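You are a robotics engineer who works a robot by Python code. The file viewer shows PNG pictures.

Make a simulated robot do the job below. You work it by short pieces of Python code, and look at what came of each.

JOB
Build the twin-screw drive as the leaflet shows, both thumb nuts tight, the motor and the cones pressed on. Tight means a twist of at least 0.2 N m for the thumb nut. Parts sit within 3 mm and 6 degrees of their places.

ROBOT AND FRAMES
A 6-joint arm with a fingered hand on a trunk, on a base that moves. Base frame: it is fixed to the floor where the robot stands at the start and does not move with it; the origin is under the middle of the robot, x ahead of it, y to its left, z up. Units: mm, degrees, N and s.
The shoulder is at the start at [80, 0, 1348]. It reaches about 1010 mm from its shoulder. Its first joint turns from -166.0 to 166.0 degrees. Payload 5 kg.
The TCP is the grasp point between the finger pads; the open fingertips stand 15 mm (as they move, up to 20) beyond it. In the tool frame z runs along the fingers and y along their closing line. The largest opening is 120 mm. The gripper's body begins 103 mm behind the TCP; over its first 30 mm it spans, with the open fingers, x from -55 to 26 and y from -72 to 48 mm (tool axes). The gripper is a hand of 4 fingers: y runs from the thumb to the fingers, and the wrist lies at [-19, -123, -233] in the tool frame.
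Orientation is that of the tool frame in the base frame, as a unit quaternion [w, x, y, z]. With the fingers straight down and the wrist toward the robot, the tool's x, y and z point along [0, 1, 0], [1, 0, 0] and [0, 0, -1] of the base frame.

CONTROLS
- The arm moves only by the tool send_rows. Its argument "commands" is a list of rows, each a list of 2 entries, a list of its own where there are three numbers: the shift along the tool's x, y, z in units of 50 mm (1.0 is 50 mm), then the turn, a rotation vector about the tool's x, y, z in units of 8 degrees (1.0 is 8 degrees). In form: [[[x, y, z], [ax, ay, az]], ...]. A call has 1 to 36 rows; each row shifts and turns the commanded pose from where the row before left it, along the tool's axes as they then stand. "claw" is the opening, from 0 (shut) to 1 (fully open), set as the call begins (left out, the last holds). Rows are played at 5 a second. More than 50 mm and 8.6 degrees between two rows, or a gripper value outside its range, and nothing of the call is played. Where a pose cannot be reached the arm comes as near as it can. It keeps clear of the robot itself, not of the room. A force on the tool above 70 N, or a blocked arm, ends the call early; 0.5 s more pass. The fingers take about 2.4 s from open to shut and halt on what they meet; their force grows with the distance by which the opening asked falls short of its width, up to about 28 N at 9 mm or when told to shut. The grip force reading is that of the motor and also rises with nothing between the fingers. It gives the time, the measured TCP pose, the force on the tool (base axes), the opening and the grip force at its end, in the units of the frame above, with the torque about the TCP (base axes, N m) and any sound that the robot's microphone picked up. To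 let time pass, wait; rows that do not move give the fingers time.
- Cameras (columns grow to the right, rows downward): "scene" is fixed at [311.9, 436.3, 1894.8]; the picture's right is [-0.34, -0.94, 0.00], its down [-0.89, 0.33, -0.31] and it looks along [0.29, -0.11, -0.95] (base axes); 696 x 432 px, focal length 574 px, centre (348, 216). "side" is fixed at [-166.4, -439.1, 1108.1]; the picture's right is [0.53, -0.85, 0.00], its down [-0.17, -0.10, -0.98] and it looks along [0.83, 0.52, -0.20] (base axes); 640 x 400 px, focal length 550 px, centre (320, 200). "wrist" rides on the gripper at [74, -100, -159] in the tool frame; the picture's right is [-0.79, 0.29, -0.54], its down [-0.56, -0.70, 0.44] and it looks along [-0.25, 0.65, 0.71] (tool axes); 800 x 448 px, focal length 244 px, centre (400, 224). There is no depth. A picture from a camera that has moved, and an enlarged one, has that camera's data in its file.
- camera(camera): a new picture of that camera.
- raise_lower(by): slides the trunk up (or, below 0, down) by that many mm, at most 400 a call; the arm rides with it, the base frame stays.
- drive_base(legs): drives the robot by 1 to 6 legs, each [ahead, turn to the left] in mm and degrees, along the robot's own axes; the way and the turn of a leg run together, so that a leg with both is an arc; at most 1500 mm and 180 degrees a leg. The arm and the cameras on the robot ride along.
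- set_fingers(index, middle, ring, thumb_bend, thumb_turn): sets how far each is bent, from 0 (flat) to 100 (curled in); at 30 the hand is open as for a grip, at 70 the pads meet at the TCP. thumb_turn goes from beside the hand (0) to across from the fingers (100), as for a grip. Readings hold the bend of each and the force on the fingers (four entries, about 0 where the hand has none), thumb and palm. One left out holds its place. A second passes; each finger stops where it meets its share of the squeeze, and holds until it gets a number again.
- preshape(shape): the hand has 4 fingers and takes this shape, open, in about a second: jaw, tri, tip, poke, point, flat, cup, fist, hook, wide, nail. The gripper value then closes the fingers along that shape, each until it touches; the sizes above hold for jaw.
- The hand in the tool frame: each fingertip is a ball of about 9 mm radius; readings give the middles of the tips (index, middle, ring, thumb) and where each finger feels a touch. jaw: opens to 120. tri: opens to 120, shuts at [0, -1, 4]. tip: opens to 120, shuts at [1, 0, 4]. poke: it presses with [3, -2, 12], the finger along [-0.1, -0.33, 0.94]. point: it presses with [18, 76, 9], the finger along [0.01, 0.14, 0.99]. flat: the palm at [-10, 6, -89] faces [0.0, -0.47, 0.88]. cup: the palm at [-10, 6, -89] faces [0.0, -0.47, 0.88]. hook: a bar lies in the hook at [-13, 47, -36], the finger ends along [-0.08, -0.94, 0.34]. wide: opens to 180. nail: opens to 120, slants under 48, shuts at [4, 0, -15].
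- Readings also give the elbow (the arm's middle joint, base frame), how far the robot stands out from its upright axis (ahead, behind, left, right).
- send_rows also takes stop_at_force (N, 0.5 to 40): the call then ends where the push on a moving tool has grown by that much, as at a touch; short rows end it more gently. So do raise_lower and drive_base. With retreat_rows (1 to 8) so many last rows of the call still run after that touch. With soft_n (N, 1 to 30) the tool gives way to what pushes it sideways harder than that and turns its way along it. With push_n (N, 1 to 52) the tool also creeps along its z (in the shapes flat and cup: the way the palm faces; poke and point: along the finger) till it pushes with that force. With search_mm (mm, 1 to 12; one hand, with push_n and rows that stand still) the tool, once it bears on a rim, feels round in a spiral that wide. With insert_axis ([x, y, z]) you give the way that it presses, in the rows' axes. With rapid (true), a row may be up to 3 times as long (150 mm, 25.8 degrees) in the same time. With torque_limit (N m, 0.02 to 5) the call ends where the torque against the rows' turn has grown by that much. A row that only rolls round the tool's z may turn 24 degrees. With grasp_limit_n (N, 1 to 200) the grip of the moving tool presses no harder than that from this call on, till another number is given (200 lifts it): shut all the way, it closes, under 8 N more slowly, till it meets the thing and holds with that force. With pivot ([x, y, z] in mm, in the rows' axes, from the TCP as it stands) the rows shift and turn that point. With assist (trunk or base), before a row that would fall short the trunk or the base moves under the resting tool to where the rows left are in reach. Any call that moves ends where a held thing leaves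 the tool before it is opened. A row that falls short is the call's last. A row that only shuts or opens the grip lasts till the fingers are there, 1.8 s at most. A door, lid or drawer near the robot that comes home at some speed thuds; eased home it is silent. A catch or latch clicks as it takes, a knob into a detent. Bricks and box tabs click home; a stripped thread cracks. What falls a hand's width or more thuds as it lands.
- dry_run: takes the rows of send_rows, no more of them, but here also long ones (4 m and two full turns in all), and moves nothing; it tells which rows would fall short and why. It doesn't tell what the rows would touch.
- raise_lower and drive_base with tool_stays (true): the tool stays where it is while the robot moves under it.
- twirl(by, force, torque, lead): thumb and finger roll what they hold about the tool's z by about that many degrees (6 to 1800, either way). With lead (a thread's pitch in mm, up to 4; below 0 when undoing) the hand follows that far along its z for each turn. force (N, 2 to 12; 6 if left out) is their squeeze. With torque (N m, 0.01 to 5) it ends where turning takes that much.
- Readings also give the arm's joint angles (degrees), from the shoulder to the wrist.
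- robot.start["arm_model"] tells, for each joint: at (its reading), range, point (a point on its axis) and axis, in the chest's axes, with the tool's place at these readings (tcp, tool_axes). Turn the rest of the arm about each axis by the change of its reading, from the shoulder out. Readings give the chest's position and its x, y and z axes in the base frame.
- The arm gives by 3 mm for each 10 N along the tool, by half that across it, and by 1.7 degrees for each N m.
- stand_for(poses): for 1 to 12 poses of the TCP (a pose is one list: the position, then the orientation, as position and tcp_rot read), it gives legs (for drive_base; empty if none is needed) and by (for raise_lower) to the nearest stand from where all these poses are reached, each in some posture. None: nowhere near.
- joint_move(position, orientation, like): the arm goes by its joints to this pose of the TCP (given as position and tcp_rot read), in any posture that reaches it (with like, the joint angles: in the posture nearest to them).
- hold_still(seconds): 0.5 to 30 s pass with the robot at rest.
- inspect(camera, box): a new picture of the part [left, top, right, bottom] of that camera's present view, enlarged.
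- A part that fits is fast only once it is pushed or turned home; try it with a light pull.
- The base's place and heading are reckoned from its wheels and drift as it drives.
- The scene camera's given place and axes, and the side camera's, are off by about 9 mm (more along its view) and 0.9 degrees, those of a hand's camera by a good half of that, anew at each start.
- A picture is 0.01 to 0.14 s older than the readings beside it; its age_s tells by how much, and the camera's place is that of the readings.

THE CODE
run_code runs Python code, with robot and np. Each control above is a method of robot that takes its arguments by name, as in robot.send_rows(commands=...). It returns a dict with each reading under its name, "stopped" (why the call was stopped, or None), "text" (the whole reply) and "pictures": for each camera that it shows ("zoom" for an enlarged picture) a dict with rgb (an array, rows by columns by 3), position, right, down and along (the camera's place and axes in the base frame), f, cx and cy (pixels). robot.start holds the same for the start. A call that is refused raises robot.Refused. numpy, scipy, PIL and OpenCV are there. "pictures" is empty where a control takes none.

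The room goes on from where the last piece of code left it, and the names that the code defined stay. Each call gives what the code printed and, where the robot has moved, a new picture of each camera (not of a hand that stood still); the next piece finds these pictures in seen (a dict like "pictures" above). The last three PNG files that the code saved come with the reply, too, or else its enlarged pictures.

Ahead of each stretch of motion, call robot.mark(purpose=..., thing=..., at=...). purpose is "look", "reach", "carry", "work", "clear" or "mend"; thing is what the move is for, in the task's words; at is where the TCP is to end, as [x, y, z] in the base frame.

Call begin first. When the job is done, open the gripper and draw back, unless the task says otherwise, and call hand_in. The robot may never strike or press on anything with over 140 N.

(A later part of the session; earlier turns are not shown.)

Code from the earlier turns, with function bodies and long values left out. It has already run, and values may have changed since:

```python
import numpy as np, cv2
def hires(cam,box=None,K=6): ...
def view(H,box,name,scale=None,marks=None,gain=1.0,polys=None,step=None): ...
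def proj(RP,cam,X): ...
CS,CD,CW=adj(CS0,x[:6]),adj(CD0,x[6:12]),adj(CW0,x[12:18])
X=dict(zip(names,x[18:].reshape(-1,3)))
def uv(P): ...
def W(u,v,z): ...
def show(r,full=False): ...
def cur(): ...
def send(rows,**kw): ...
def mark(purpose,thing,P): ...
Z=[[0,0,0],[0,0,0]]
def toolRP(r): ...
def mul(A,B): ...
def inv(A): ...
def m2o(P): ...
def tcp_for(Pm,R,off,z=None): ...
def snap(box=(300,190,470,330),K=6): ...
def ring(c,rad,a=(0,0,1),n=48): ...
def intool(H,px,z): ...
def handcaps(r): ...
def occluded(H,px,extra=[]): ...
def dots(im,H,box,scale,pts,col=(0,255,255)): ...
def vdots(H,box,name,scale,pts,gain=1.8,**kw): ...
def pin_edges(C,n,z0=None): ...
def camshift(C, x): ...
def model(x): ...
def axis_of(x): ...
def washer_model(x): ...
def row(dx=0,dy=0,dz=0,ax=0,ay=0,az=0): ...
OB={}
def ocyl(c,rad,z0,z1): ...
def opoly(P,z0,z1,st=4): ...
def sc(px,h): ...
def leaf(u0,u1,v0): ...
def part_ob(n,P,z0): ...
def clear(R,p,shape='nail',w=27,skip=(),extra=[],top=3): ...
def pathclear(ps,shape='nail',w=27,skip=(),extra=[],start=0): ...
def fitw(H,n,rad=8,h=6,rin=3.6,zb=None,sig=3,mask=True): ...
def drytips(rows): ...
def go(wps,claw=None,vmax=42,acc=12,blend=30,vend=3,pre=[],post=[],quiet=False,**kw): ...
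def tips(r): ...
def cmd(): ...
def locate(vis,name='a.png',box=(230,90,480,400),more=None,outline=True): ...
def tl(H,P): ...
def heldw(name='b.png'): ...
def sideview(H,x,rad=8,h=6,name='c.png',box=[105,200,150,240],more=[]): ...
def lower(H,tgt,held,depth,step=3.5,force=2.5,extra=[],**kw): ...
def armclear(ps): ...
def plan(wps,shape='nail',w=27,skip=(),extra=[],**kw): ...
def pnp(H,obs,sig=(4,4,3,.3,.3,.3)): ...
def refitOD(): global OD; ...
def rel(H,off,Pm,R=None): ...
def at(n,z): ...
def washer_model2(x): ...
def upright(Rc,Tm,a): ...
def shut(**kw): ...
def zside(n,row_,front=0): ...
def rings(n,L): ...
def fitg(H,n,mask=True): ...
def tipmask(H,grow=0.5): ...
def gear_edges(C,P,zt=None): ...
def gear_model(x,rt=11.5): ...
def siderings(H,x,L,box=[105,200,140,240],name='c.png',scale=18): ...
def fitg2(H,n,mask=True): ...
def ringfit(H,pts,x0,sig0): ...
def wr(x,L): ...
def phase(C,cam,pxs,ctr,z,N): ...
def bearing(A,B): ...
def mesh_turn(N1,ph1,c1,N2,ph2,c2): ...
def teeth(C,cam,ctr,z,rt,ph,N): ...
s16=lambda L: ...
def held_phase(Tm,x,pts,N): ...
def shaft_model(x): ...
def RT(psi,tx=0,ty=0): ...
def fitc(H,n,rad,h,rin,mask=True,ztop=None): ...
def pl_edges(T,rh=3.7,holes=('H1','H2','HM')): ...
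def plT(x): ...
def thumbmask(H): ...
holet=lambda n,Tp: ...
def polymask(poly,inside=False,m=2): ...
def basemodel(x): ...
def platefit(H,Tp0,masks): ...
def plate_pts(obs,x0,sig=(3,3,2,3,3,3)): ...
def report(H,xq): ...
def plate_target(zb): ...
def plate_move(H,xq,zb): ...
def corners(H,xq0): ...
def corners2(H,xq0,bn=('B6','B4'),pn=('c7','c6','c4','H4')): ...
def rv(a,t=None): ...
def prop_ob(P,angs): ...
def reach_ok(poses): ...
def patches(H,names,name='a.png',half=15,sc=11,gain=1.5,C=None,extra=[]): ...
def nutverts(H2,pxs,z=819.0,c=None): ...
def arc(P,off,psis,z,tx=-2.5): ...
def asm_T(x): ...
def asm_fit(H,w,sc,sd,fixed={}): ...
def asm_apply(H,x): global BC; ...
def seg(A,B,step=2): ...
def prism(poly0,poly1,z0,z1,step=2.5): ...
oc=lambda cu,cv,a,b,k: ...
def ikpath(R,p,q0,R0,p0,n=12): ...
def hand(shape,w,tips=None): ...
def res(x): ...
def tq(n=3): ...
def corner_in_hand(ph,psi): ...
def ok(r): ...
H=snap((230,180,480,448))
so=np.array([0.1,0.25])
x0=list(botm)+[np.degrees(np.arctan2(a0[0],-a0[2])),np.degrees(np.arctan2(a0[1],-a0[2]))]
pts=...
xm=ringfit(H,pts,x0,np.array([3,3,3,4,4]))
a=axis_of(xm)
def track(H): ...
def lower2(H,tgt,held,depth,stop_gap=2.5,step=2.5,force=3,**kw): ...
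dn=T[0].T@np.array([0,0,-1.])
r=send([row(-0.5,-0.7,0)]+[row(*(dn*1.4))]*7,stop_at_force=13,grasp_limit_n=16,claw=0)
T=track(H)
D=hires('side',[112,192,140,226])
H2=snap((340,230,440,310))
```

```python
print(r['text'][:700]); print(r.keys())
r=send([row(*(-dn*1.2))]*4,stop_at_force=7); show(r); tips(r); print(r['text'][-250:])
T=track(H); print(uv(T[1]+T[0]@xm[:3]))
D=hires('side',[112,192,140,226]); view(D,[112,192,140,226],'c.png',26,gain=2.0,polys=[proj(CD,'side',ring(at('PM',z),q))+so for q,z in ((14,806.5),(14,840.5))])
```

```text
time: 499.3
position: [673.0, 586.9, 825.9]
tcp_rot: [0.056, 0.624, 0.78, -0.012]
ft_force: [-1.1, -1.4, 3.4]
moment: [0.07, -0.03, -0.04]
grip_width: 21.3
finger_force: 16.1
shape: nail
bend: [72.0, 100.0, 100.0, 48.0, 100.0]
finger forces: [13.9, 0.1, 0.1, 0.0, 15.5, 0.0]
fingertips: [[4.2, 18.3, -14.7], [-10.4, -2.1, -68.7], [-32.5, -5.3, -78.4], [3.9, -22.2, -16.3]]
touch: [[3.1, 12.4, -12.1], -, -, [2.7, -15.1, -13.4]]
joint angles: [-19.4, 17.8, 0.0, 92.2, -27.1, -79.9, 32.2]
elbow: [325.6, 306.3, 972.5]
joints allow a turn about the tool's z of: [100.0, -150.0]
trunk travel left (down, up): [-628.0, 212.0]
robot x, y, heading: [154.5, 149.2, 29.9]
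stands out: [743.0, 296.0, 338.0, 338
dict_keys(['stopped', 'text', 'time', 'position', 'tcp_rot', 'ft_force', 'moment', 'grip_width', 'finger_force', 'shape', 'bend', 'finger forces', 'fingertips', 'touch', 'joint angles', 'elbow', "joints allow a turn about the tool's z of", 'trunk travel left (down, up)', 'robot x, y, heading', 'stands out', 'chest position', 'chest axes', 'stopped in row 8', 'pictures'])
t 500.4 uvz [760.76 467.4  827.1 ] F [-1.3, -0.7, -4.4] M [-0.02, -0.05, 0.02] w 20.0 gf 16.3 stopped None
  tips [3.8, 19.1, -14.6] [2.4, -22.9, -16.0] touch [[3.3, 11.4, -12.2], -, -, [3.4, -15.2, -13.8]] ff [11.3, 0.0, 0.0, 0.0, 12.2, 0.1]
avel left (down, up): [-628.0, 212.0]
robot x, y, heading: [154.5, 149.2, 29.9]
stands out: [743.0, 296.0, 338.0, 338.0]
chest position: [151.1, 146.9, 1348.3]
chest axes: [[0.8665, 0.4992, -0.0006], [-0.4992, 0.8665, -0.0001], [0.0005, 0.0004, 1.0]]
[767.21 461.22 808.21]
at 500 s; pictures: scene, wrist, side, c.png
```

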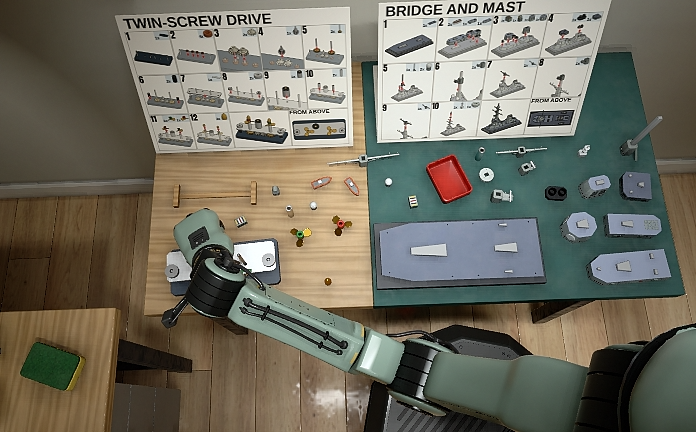

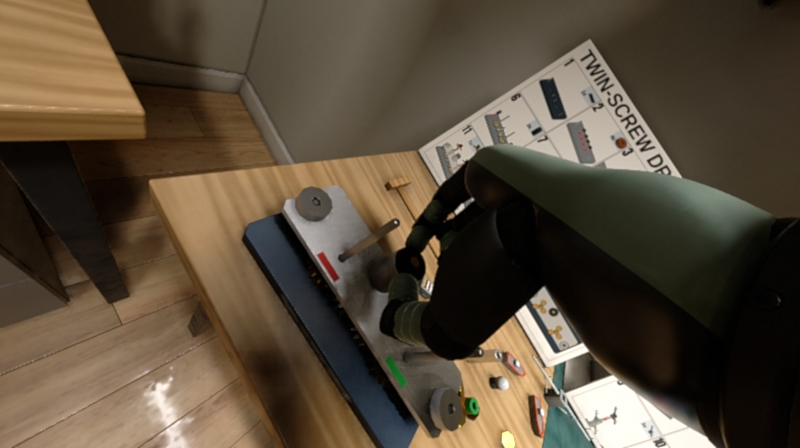

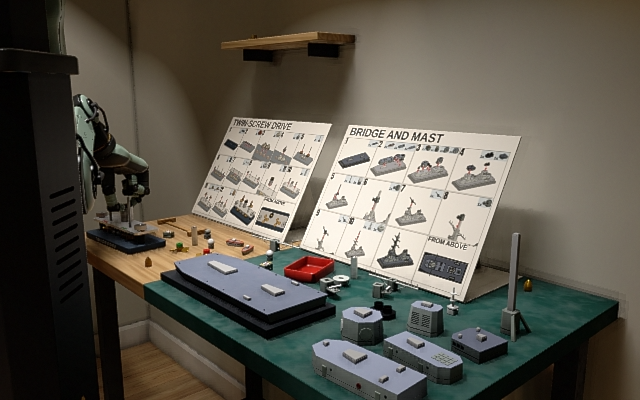

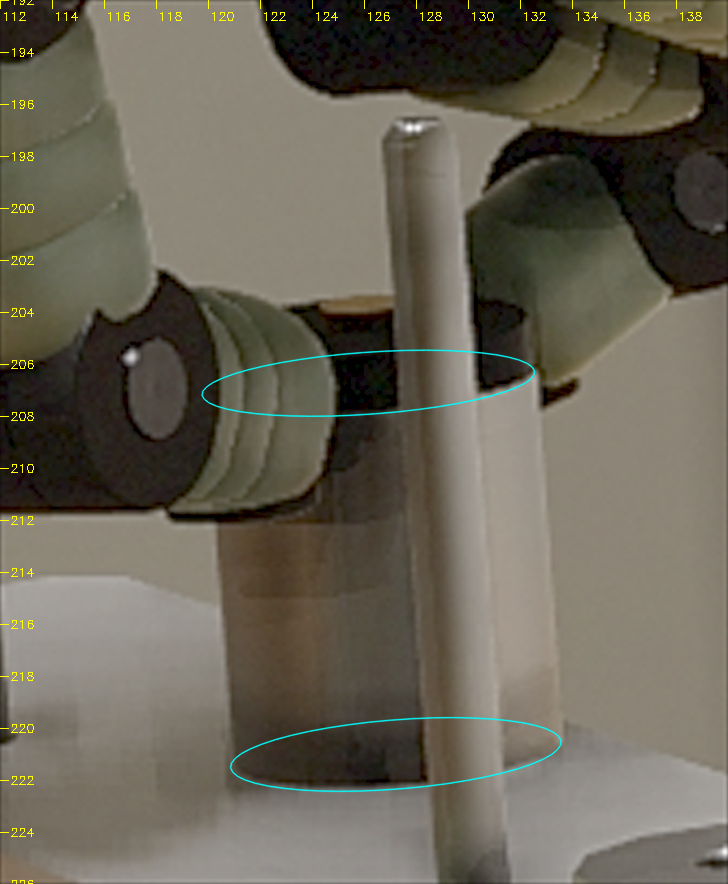

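```python
Dprev=D
r=send([row(0,-0.5,0)]+[row(*(dn*2.0))]*11,stop_at_force=30,grasp_limit_n=18,claw=0); show(r); tips(r); print(r['text'][-250:])
T=track(H); print(uv(T[1]+T[0]@xm[:3]))
D=hires('side',[112,192,140,226]); view(D,[112,192,140,226],'c.png',26,gain=2.0,polys=[proj(CD,'side',ring(at('PM',z),q))+so for q,z in ((14,806.5),(14,840.5))])
```

```text
t 503.5 uvz [761.53 468.52 825.2 ] F [-3.9, -4.1, 3.6] M [0.08, 0.0, -0.01] w 20.7 gf 17.9 stopped stopped in row 12: the force on the tool changed by as much as was asked; the commanded pose now lies on the row's line, as far along as the tool got
  tips [4.9, 18.3, -14.6] [1.0, -22.2, -17.1] touch [[3.1, 12.9, -11.9], -, -, [3.0, -14.5, -12.8]] ff [16.8, 0.0, 0.0, 0.1, 21.6, 0.0]
, 1347.4]
chest axes: [[0.8665, 0.4992, 0.0015], [-0.4992, 0.8665, 0.0004], [-0.0011, -0.0011, 1.0]]
stopped in row 12: the force on the tool changed by as much as was asked; the commanded pose now lies on the row's line, as far along as the tool got
[768.19 462.43 806.32]
at 504 s; pictures: scene, wrist, side, c.png
```

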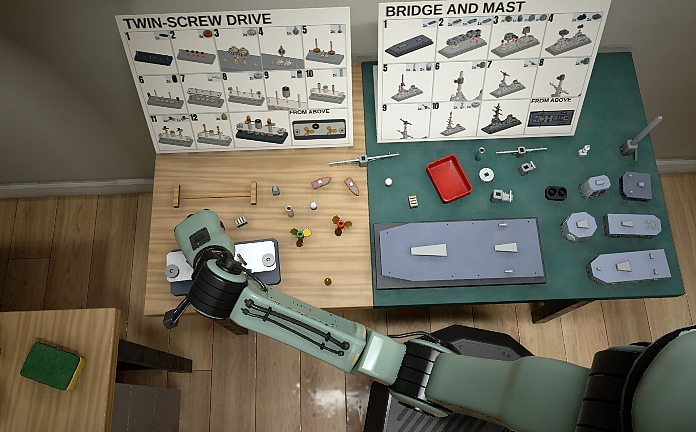

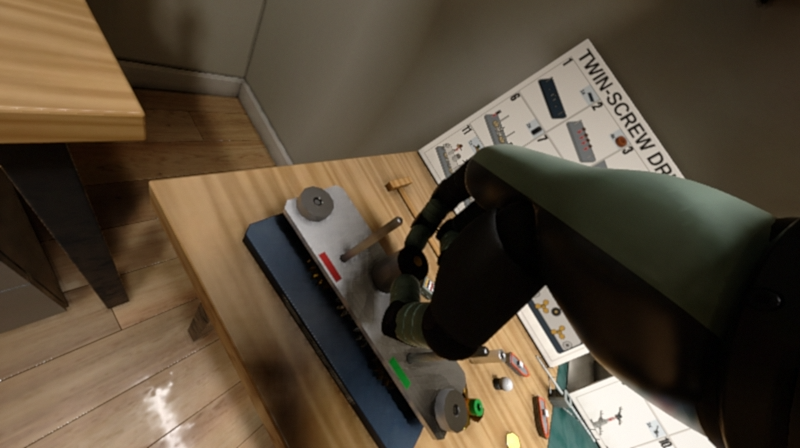

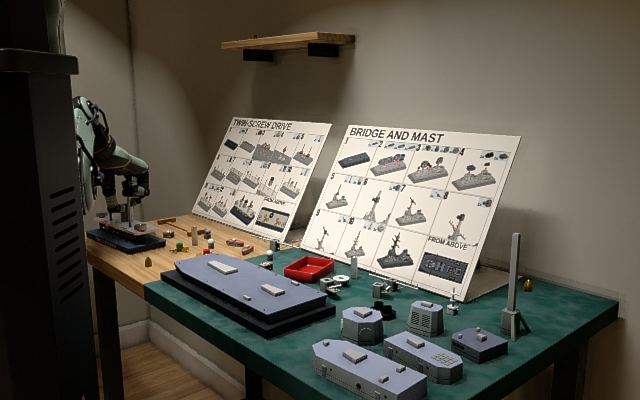

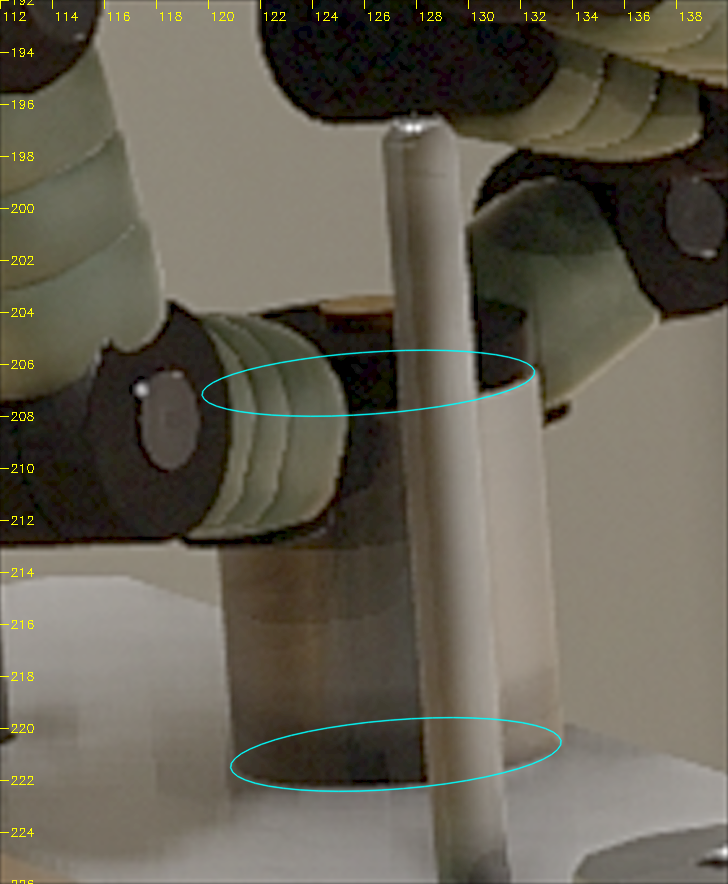

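```python
OB['motor']=part_ob('motor',X['PM'],806.7)
X['MT']=at('PM',847.5)
offs=np.array([3.5,-1.2,-15.2])
for psi in (0,10,20,30):
  for ty in (4,8):
    R=RT(psi,-2.8,ty)
    p=tcp_for(at('slA',796),R,offs); p2=tcp_for(at('P1',842),R,offs); p3=tcp_for(at('slB',796),R,offs); p4=tcp_for(at('P4',842),R,offs)
    print(psi,ty,'A',clear(R,p,'nail',23,skip=('slA',),top=2),'P1',clear(R,p2,'nail',22,skip=(),top=3))
for psi in (-30,-20,-10,0,10,20,30):
    R=RT(psi,-2.8,7); p3=tcp_for(at('slB',796),R,offs); p4=tcp_for(at('P4',842),R,offs)
    print(psi,'B',clear(R,p3,'nail',23,skip=('slB',),top=3),'P4',clear(R,p4,'nail',22,skip=(),top=3))
```

```text
0 4 A [(11.5, 'green', 1), (19.1, 'light', 4)] P1 [(3.2, 'shA', 6), (6.0, 'motor', 3), (25.3, 'plate2', 0)]
0 8 A [(11.4, 'green', 1), (19.5, 'light', 4)] P1 [(4.5, 'shA', 6), (4.7, 'motor', 6), (25.2, 'plate2', 0)]
10 4 A [(8.7, 'green', 1), (14.7, 'light', 4)] P1 [(3.2, 'shA', 6), (6.3, 'motor', 6), (25.2, 'plate2', 0)]
10 8 A [(8.6, 'green', 1), (15.0, 'light', 4)] P1 [(4.6, 'shA', 6), (4.8, 'motor', 6), (25.2, 'plate2', 0)]
20 4 A [(8.4, 'green', 1), (11.9, 'light', 4)] P1 [(3.3, 'shA', 7), (6.6, 'motor', 6), (25.2, 'plate2', 0)]
20 8 A [(8.4, 'green', 1), (12.1, 'light', 4)] P1 [(4.7, 'shA', 6), (5.0, 'motor', 6), (25.2, 'plate2', 0)]
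30 4 A [(8.5, 'green', 1), (10.9, 'light', 4)] P1 [(3.3, 'shA', 6), (6.9, 'motor', 6), (25.3, 'plate2', 0)]
30 8 A [(8.5, 'green', 1), (10.8, 'light', 4)] P1 [(4.6, 'shA', 6), (5.2, 'motor', 6), (25.2, 'plate2', 0)]
-30 B [(9.4, 'tray', 1), (14.9, 'leafR', 4), (16.7, 'yard2', 6)] P4 [(4.3, 'shB', 6), (23.5, 'nutA', 3), (25.2, 'plate2', 0)]
-20 B [(12.0, 'leafR', 4), (13.5, 'tray', 1), (14.4, 'dome', 0)] P4 [(4.4, 'shB', 6), (25.2, 'plate2', 0), (26.4, 'nutA', 3)]
-10 B [(10.3, 'leafR', 4), (12.4, 'dome', 1), (17.8, 'yard2', 6)] P4 [(4.3, 'shB', 6), (25.2, 'plate2', 0), (29.5, 'nutA', 3)]
0 B [(9.6, 'leafR', 4), (12.4, 'dome', 1), (18.4, 'yard2', 9)] P4 [(4.2, 'shB', 6), (25.2, 'plate2', 0), (32.6, 'nutA', 3)]
10 B [(9.9, 'leafR', 4), (12.2, 'dome', 0), (19.0, 'yard2', 9)] P4 [(4.3, 'shB', 6), (25.2, 'plate2', 0), (30.7, 'nutA', 0)]
20 B [(10.6, 'leafR', 11), (12.3, 'dome', 0), (21.0, 'yard2', 9)] P4 [(4.4, 'shB', 6), (25.2, 'plate2', 0), (27.9, 'nutA', 0)]
30 B [(7.3, 'leafR', 11), (12.4, 'dome', 1), (18.0, 'yard2', 0)] P4 [(4.3, 'shB', 6), (21.2, 'motor', 4), (25.2, 'nutA', 0)]
at 504 s; pictures: none, as the robot has not moved
```

```python
Rs=RT(15,-2.8,6); ps_=tcp_for(at('slA',796.5),Rs,offs)
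R0,p0=cmd()
mark('clear','motor',p0+[0,0,45])
r=go([(R0,p0+[0,0,45])],claw=38/120,pre=[Z,Z],vend=14,acc=8)
R0,p0=cmd()
wps=[(RT(27,-2.8,-3),m2o(W(745,490,893))),(Rs,m2o(W(650,555,865))),(Rs,ps_+[0,0,50]),(Rs,ps_+[0,0,22])]
ps=plan(wps,'nail',38)
```

```text
t 506.9 uvz [760.74 466.98 866.9 ] F [0.1, 0.2, 1.2] M [0.0, 0.0, 0.03] w 38.2 gf 0.1 stopped None
  rows 6 err [-0.93  0.38  0.38] [-0.05 -0.33  0.  ] {'margin': np.float64(29.5), 'elbow_z': 973, 'err': np.float64(0.0), 'q': array([-19.,  20.,  97., -27., -86.,  29.])}
plan 10 {'margin': np.float64(27.6), 'elbow_z': 948, 'err': np.float64(0.0), 'q': array([  1.,   6., 104., -16., -73.,  33.])} 
  [(15.7, 'shB', 1, [728.0, 500.0, 886.0]), (16.2, 'slA', 0, [616.0, 559.0, 803.0]), (29.6, 'light', 3, [616.0, 559.0, 803.0]), (30.5, 'green', 1, [616.0, 559.0, 803.0])] 
  arm (166.9, 'shB', [616.0, 559.0, 803.0])
at 507 s; pictures: scene, wrist, side
```

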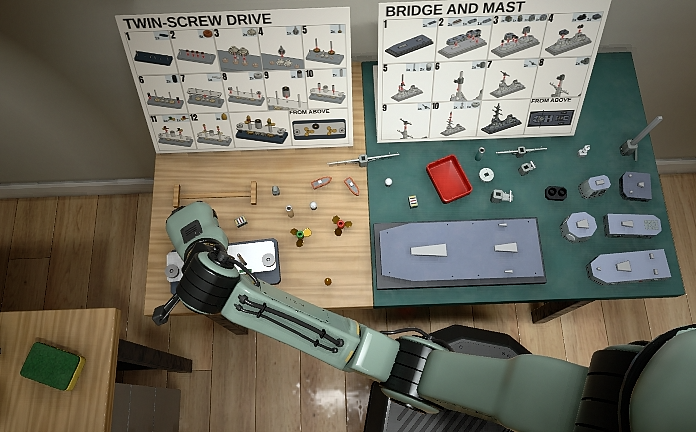

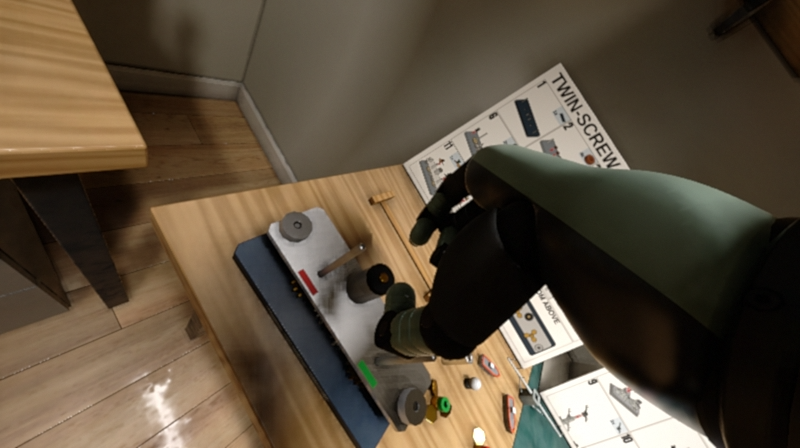

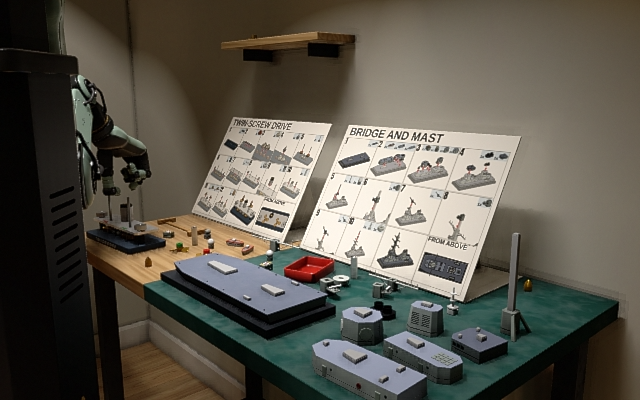

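```python
mark('reach','sleeve',ps_)
r=go(wps,claw=23/120); tips(r)
H=snap((350,220,450,310)); view(H,[350,220,450,310],'a.png',10,gain=1.6,polys=[proj(H['C'],'wrist',ring(at('slA',z),q)) for q,z in ((6,802.4),(6,760.7),(3.3,802.4))])
D=hires('side',[85,185,175,255]); view(D,[85,185,175,255],'b.png',13,gain=2.0)
```

```text
t 509.2 uvz [616.98 559.37 803.3 ] F [-0.7, 0.3, -0.2] M [-0.02, 0.01, -0.01] w 23.3 gf 0.0 stopped None
  rows 10 err [0.94 0.49 0.21] [-0.1   0.01 -0.15] {'margin': np.float64(27.5), 'elbow_z': 948, 'err': np.float64(0.0), 'q': array([  1.,   6., 104., -16., -73.,  33.])}
  tips [3.4, 21.4, -14.7] [3.2, -22.0, -15.2] touch None ff [0.0, 0.0, 0.1, 0.0, 0.0, 0.0]
at 509 s; pictures: scene, wrist, side, a.png, b.png
```

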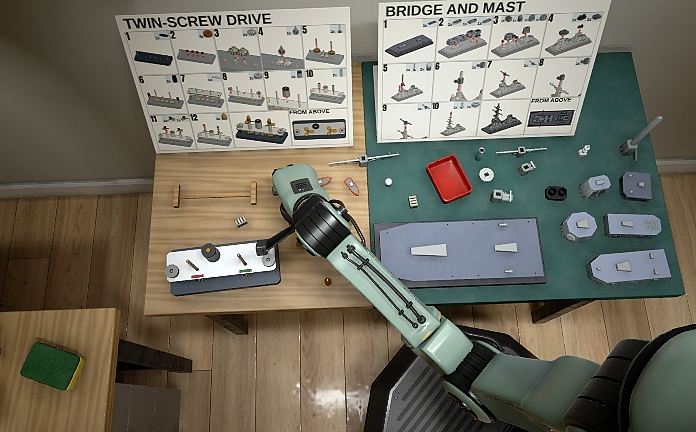

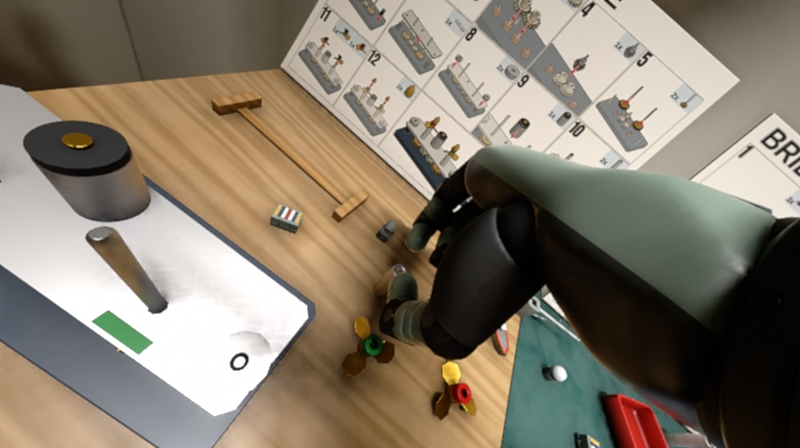

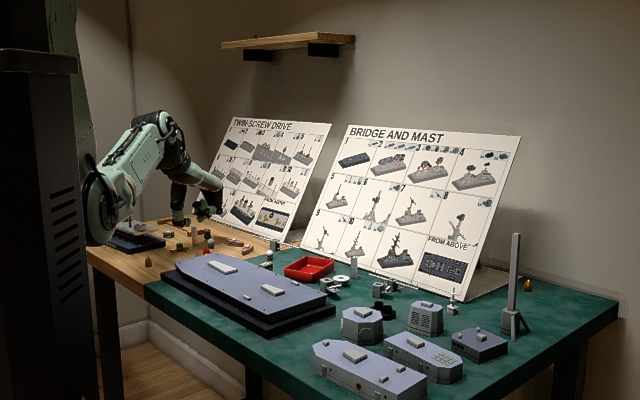

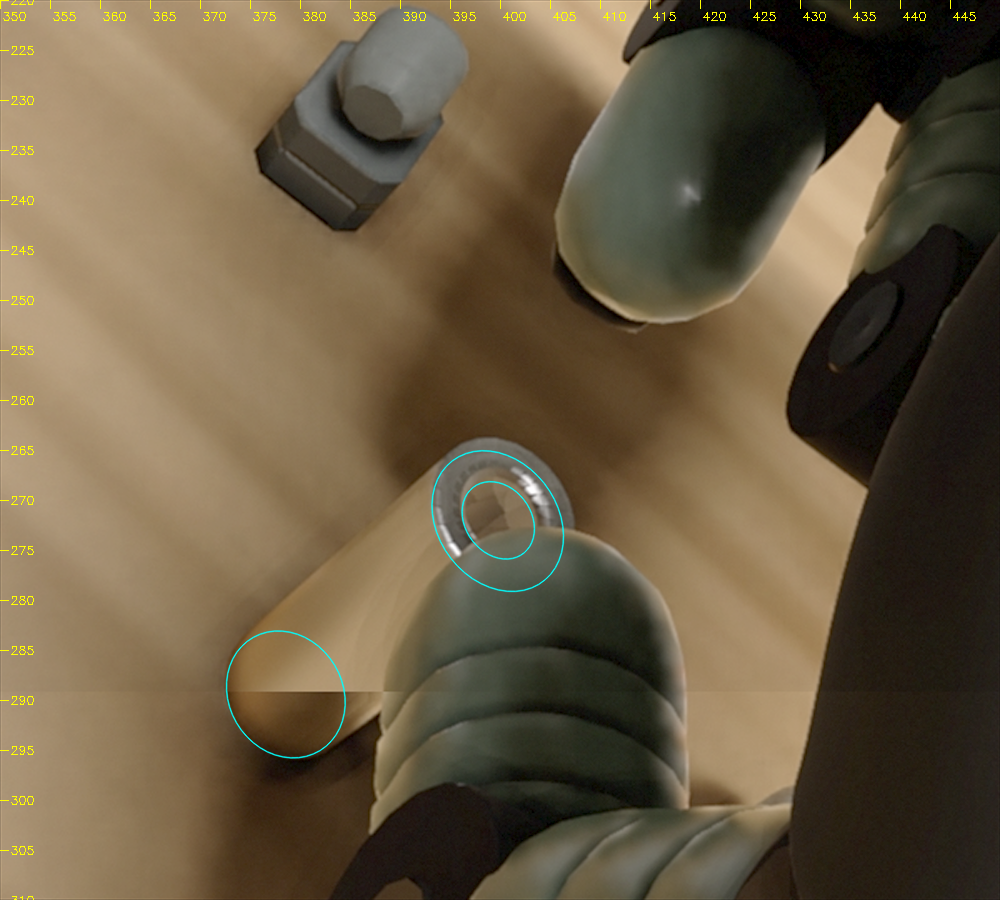

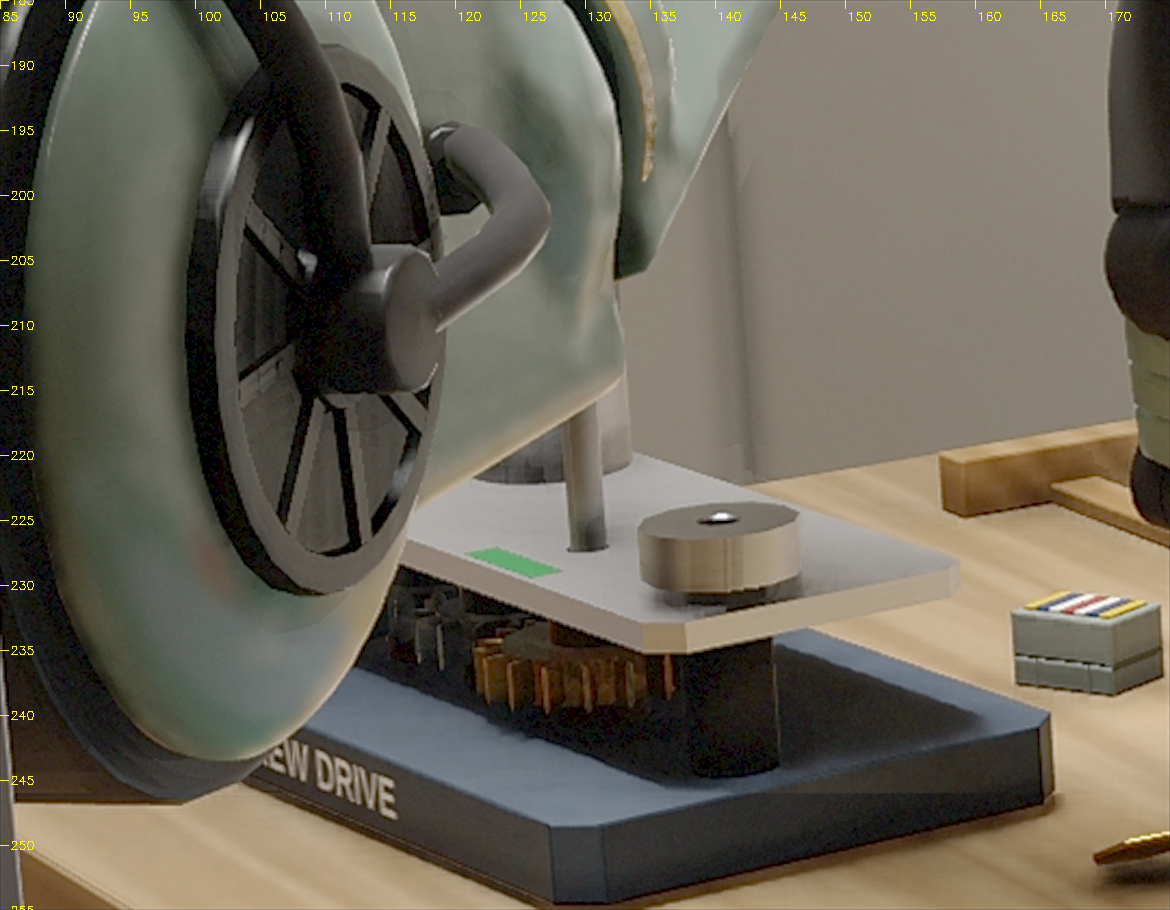

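```python
Hp=snap((330,305,490,430)); view(Hp,[330,305,490,430],'b.png',7,gain=1.6,polys=[proj(Hp['C'],'wrist',ring(at(n,778.4),7)) for n in ('red','green')])
t=intool(H,(400.4,271.3),802.4); T=mul(OD,H['T']); dn=T[0].T@np.array([0,0,-1.]); d=t+dn*6.0-offs
lag=cur()[0].T@(cur()[1]-cmd()[1]); print(t,d,lag)
d=d+0.6*lag
r=send([row(*(d/5))]*5,stop_at_force=3); show(r)
T1=toolRP(H['r']); P=T1[1]+T1[0]@(t+dn*6); print('grip pt now',cur()[0].T@(P-cur()[1]))
```

```text
[ 1.71 -1.47  0.48] [-2.41 -0.56 21.64] [ 0.31  1.43 -0.04]
t 510.5 uvz [616.6  561.17 780.2 ] F [-0.3, 0.0, -0.7] M [0.01, 0.02, -0.01] w 23.3 gf 0.0 stopped None
grip pt now [  4.29  -2.28 -16.51]
at 511 s; pictures: scene, wrist, side, b.png
```

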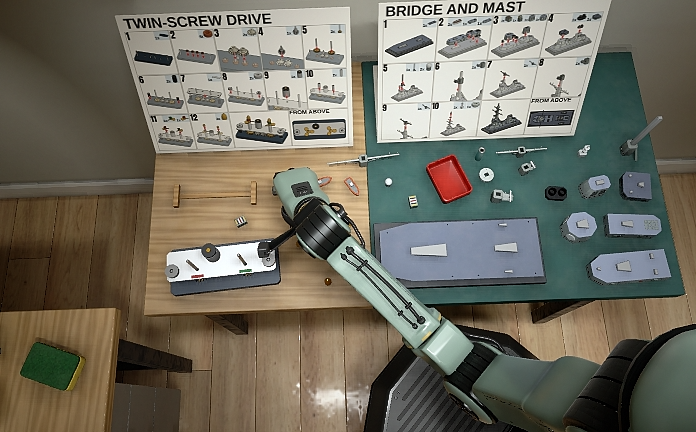

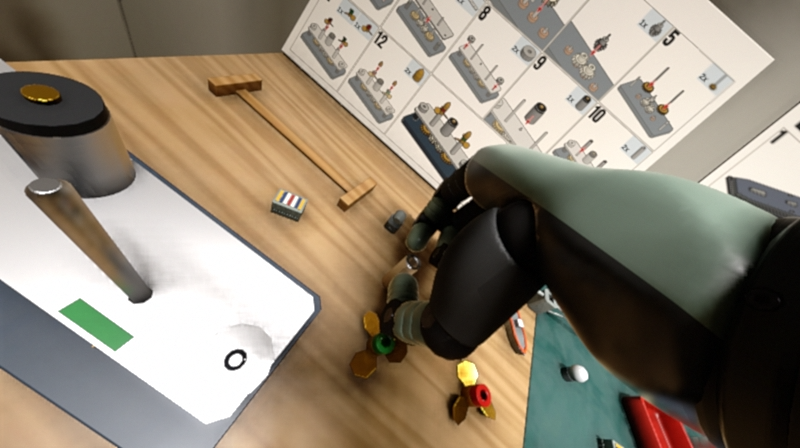

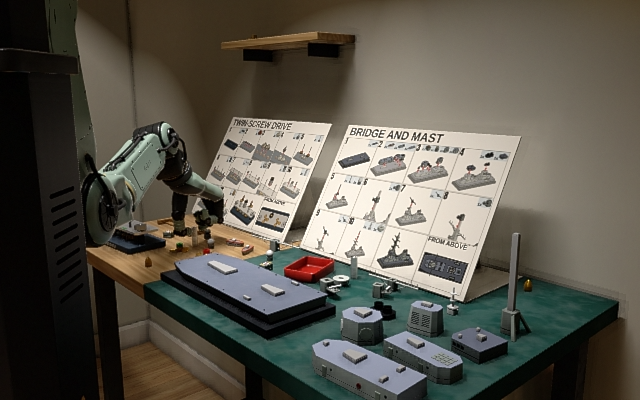

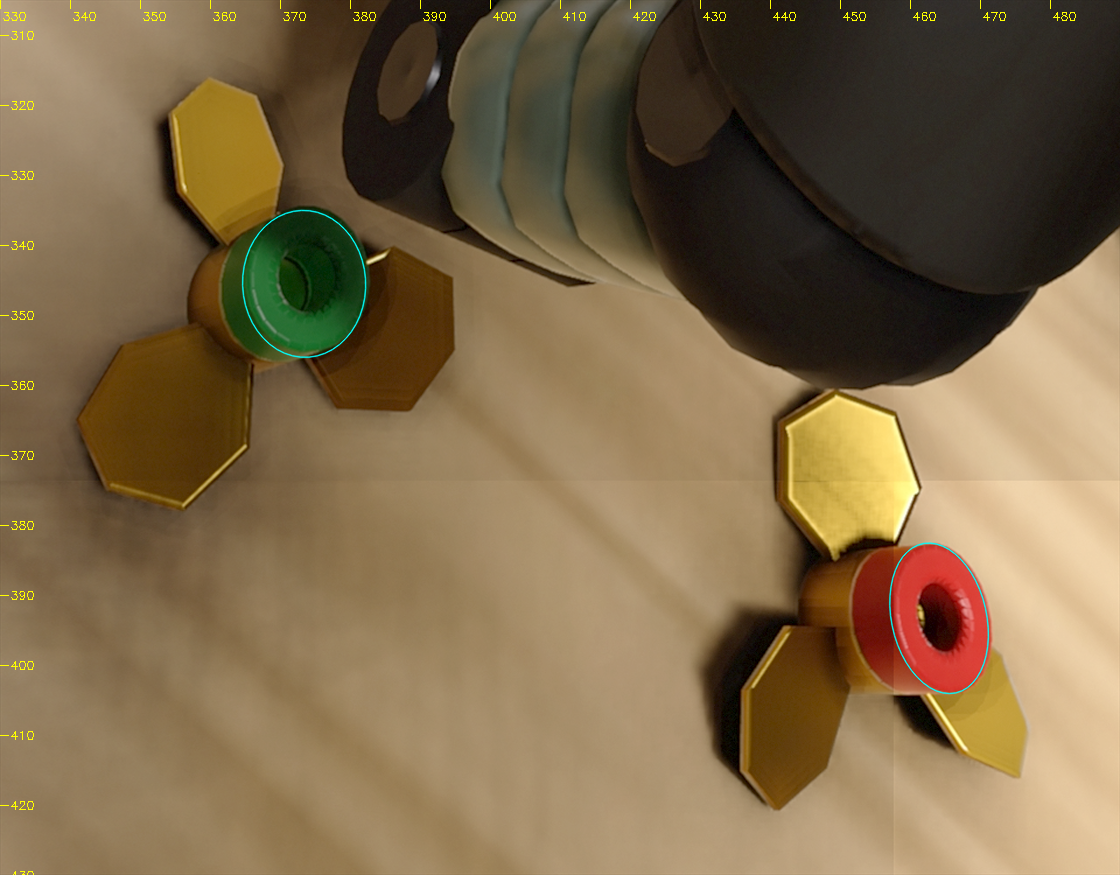

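```python
r=send([row(0.7,-0.9,-0.5)]); print('grip pt now',cur()[0].T@(P-cur()[1]))
r=shut(grasp_limit_n=7)
H=snap((350,220,450,310)); view(H,[350,220,450,310],'a.png',10,gain=1.6,polys=[proj(H['C'],'wrist',ring(at('slA',z),q)) for q,z in ((6,802.4),(6,760.7),(3.3,802.4))])
D=hires('side',[170,195,225,255]); view(D,[170,195,225,255],'b.png',14,gain=2.0)
```

```text
grip pt now [  2.41  -0.67 -15.01]
t 512.5 uvz [617.74 559.13 781.8 ] F [-0.4, -0.3, 0.3] M [0.0, 0.02, 0.0] w 8.4 gf 6.4 stopped None
  tips [4.0, 10.1, -14.7] [3.0, -15.7, -16.3] touch [[5.3, 4.7, -15.3], -, -, [4.4, -7.8, -16.6]] ff [4.5, 0.0, 0.1, 0.1, 4.5, 0.1]
at 513 s; pictures: scene, wrist, side, a.png, b.png
```

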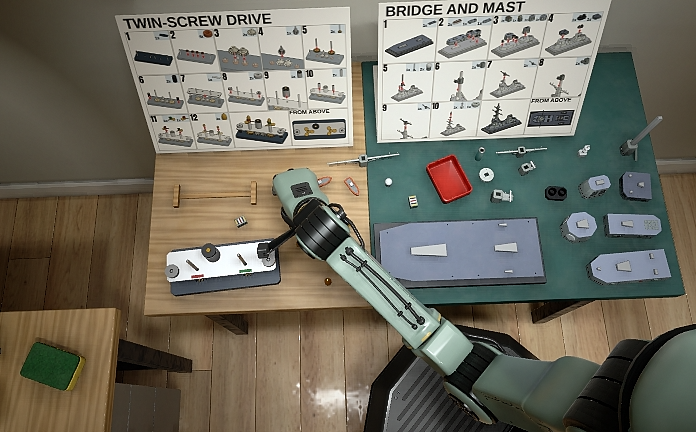

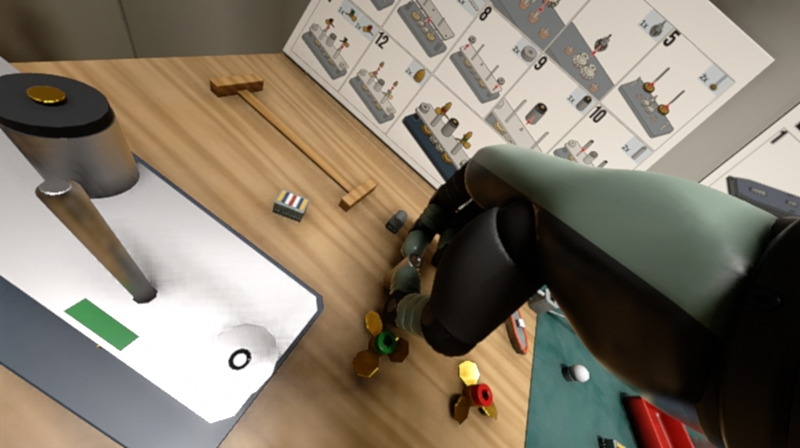

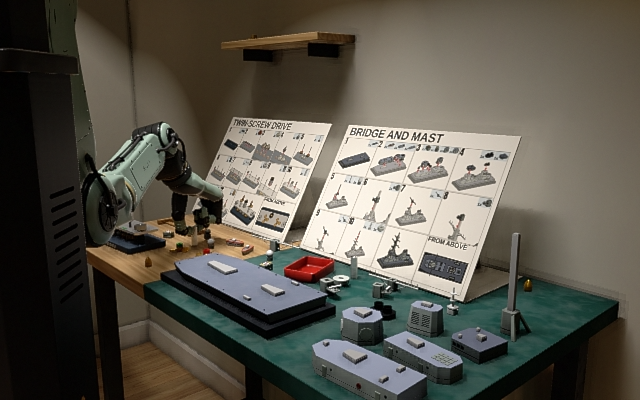

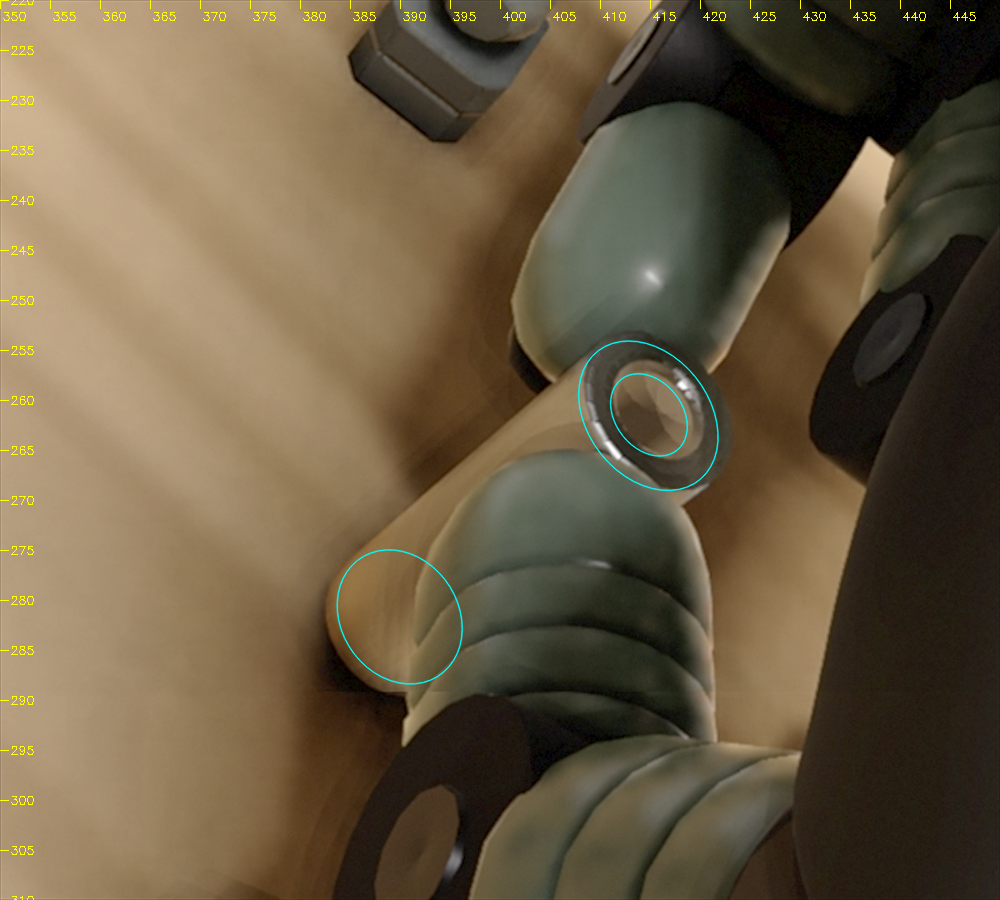

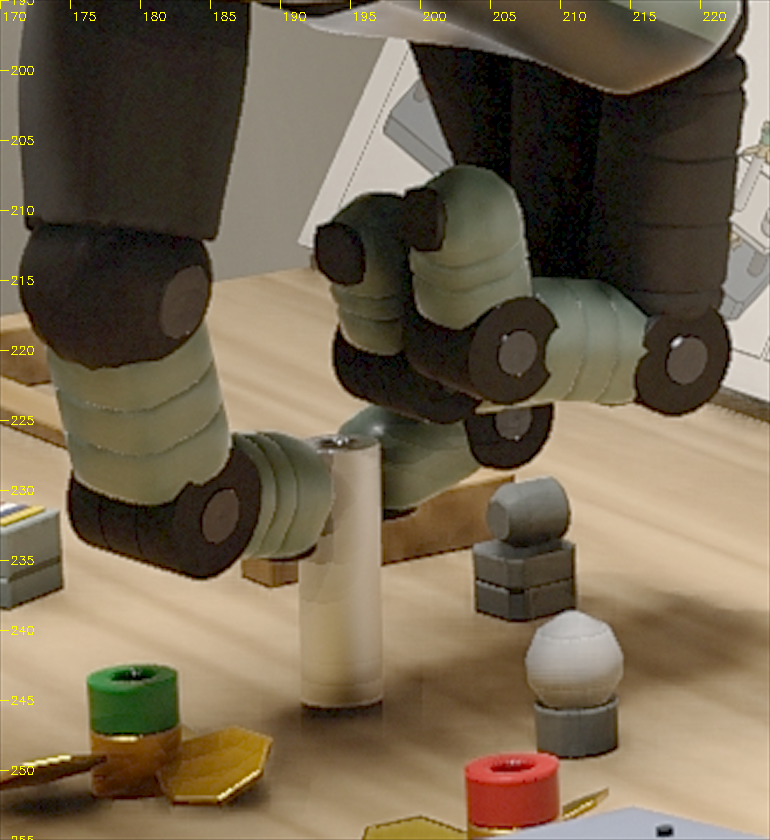

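```python
OB.pop('slA',None)
R0,p0=cmd(); dns=Rs.T@np.array([0,0,-1.]); bots=np.array([4.3,-1.5,-15.8])+dns*35.5
ex=[(bots-dns*36,bots-dns*4,6)]
ph=tcp_for(at('T1',882.5),Rs,bots)+[0,0,0.5]
wps=[(R0,p0+[0,0,60]),(Rs,m2o(W(660,535,900))),(Rs,m2o(W(760,470,925))),(Rs,ph+[0,0,14]),(Rs,ph)]
ps=plan(wps,'nail',10,extra=ex,vmax=38,acc=9); print(uv(ph))
mark('carry','sleeve',ph-[0,0,76])
r=go(wps,vmax=38,acc=9); tips(r)
H=snap((230,180,480,448)); H['cmd']=cmd()
def showmarks(H,nm=['NL','NR','T1','T4','MT']+['pc%d'%i for i in range(8)]+['B%d'%i for i in (3,4,5,6)],box=(235,185,475,440),skip=()):
    pp=proj(H['C'],'wrist',np.array([X[n] for n in nm]))
    vis=[n for n,p in zip(nm,pp) if box[0]<p[0]<box[2] and box[1]<p[1]<box[3] and n not in skip]
    H['pp']={n:p for n,p in zip(nm,pp)}; H['vis']=vis
    patches(H,vis,'a.png',half=12,sc=12,gain=1.8); print({n:H['pp'][n].round(1).tolist() for n in vis})
showmarks(H)
view(H,[360,240,435,305],'b.png',13,gain=2.0,marks=[H['pp']['T1']])
D=hires('side',[92,165,128,205]); view(D,[92,165,128,205],'c.png',22,gain=2.0,polys=[proj(CD,'side',ring(X['T1'],3))])
```

```text
plan 13 {'margin': np.float64(21.6), 'elbow_z': 947, 'err': np.float64(0.0), 'q': array([-23.,  22.,  99., -29., -91.,  49.])} 
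  [(5.0, 'shA', 19, [791.0, 440.0, 902.0]), (19.3, 'green', 1, [618.0, 559.0, 791.0]), (23.2, 'light', 4, [618.0, 559.0, 791.0]), (35.2, 'radome2', 9, [618.0, 559.0, 791.0])] 
  arm (157.0, 'shB', [618.0, 559.0, 791.0])
[791.27 439.51 902.43]
t 515.6 uvz [791.01 439.17 903.2 ] F [-0.3, 0.8, -0.1] M [0.0, -0.02, -0.03] w 7.1 gf 6.8 stopped None
  rows 13 err [-0.41 -0.15  0.77] [-0.02 -0.07 -0.15] {'margin': np.float64(21.6), 'elbow_z': 947, 'err': np.float64(0.0), 'q': array([-23.,  22.,  99., -29., -91.,  49.])}
  tips [5.9, 10.6, -15.1] [2.7, -14.7, -17.1] touch [[4.4, 3.9, -15.7], -, -, [3.2, -8.0, -15.5]] ff [5.5, 0.0, 0.1, 0.1, 5.6, 0.0]
{'NL': [326.0, 275.3], 'NR': [462.5, 378.4], 'T1': [384.2, 282.7], 'T4': [464.1, 344.1], 'MT': [407.4, 293.5], 'pc0': [339.6, 251.0], 'pc1': [467.5, 349.1], 'pc2': [469.8, 355.3], 'pc3': [460.7, 398.0], 'pc4': [456.0, 400.4], 'pc5': [306.5, 288.7], 'pc6': [305.8, 282.0], 'pc7': [333.7, 251.2], 'B3': [441.4, 418.5], 'B4': [435.9, 421.5], 'B5': [287.5, 312.1], 'B6': [286.4, 304.0]}
at 516 s; pictures: scene, wrist, side, a.png, b.png, c.png
```

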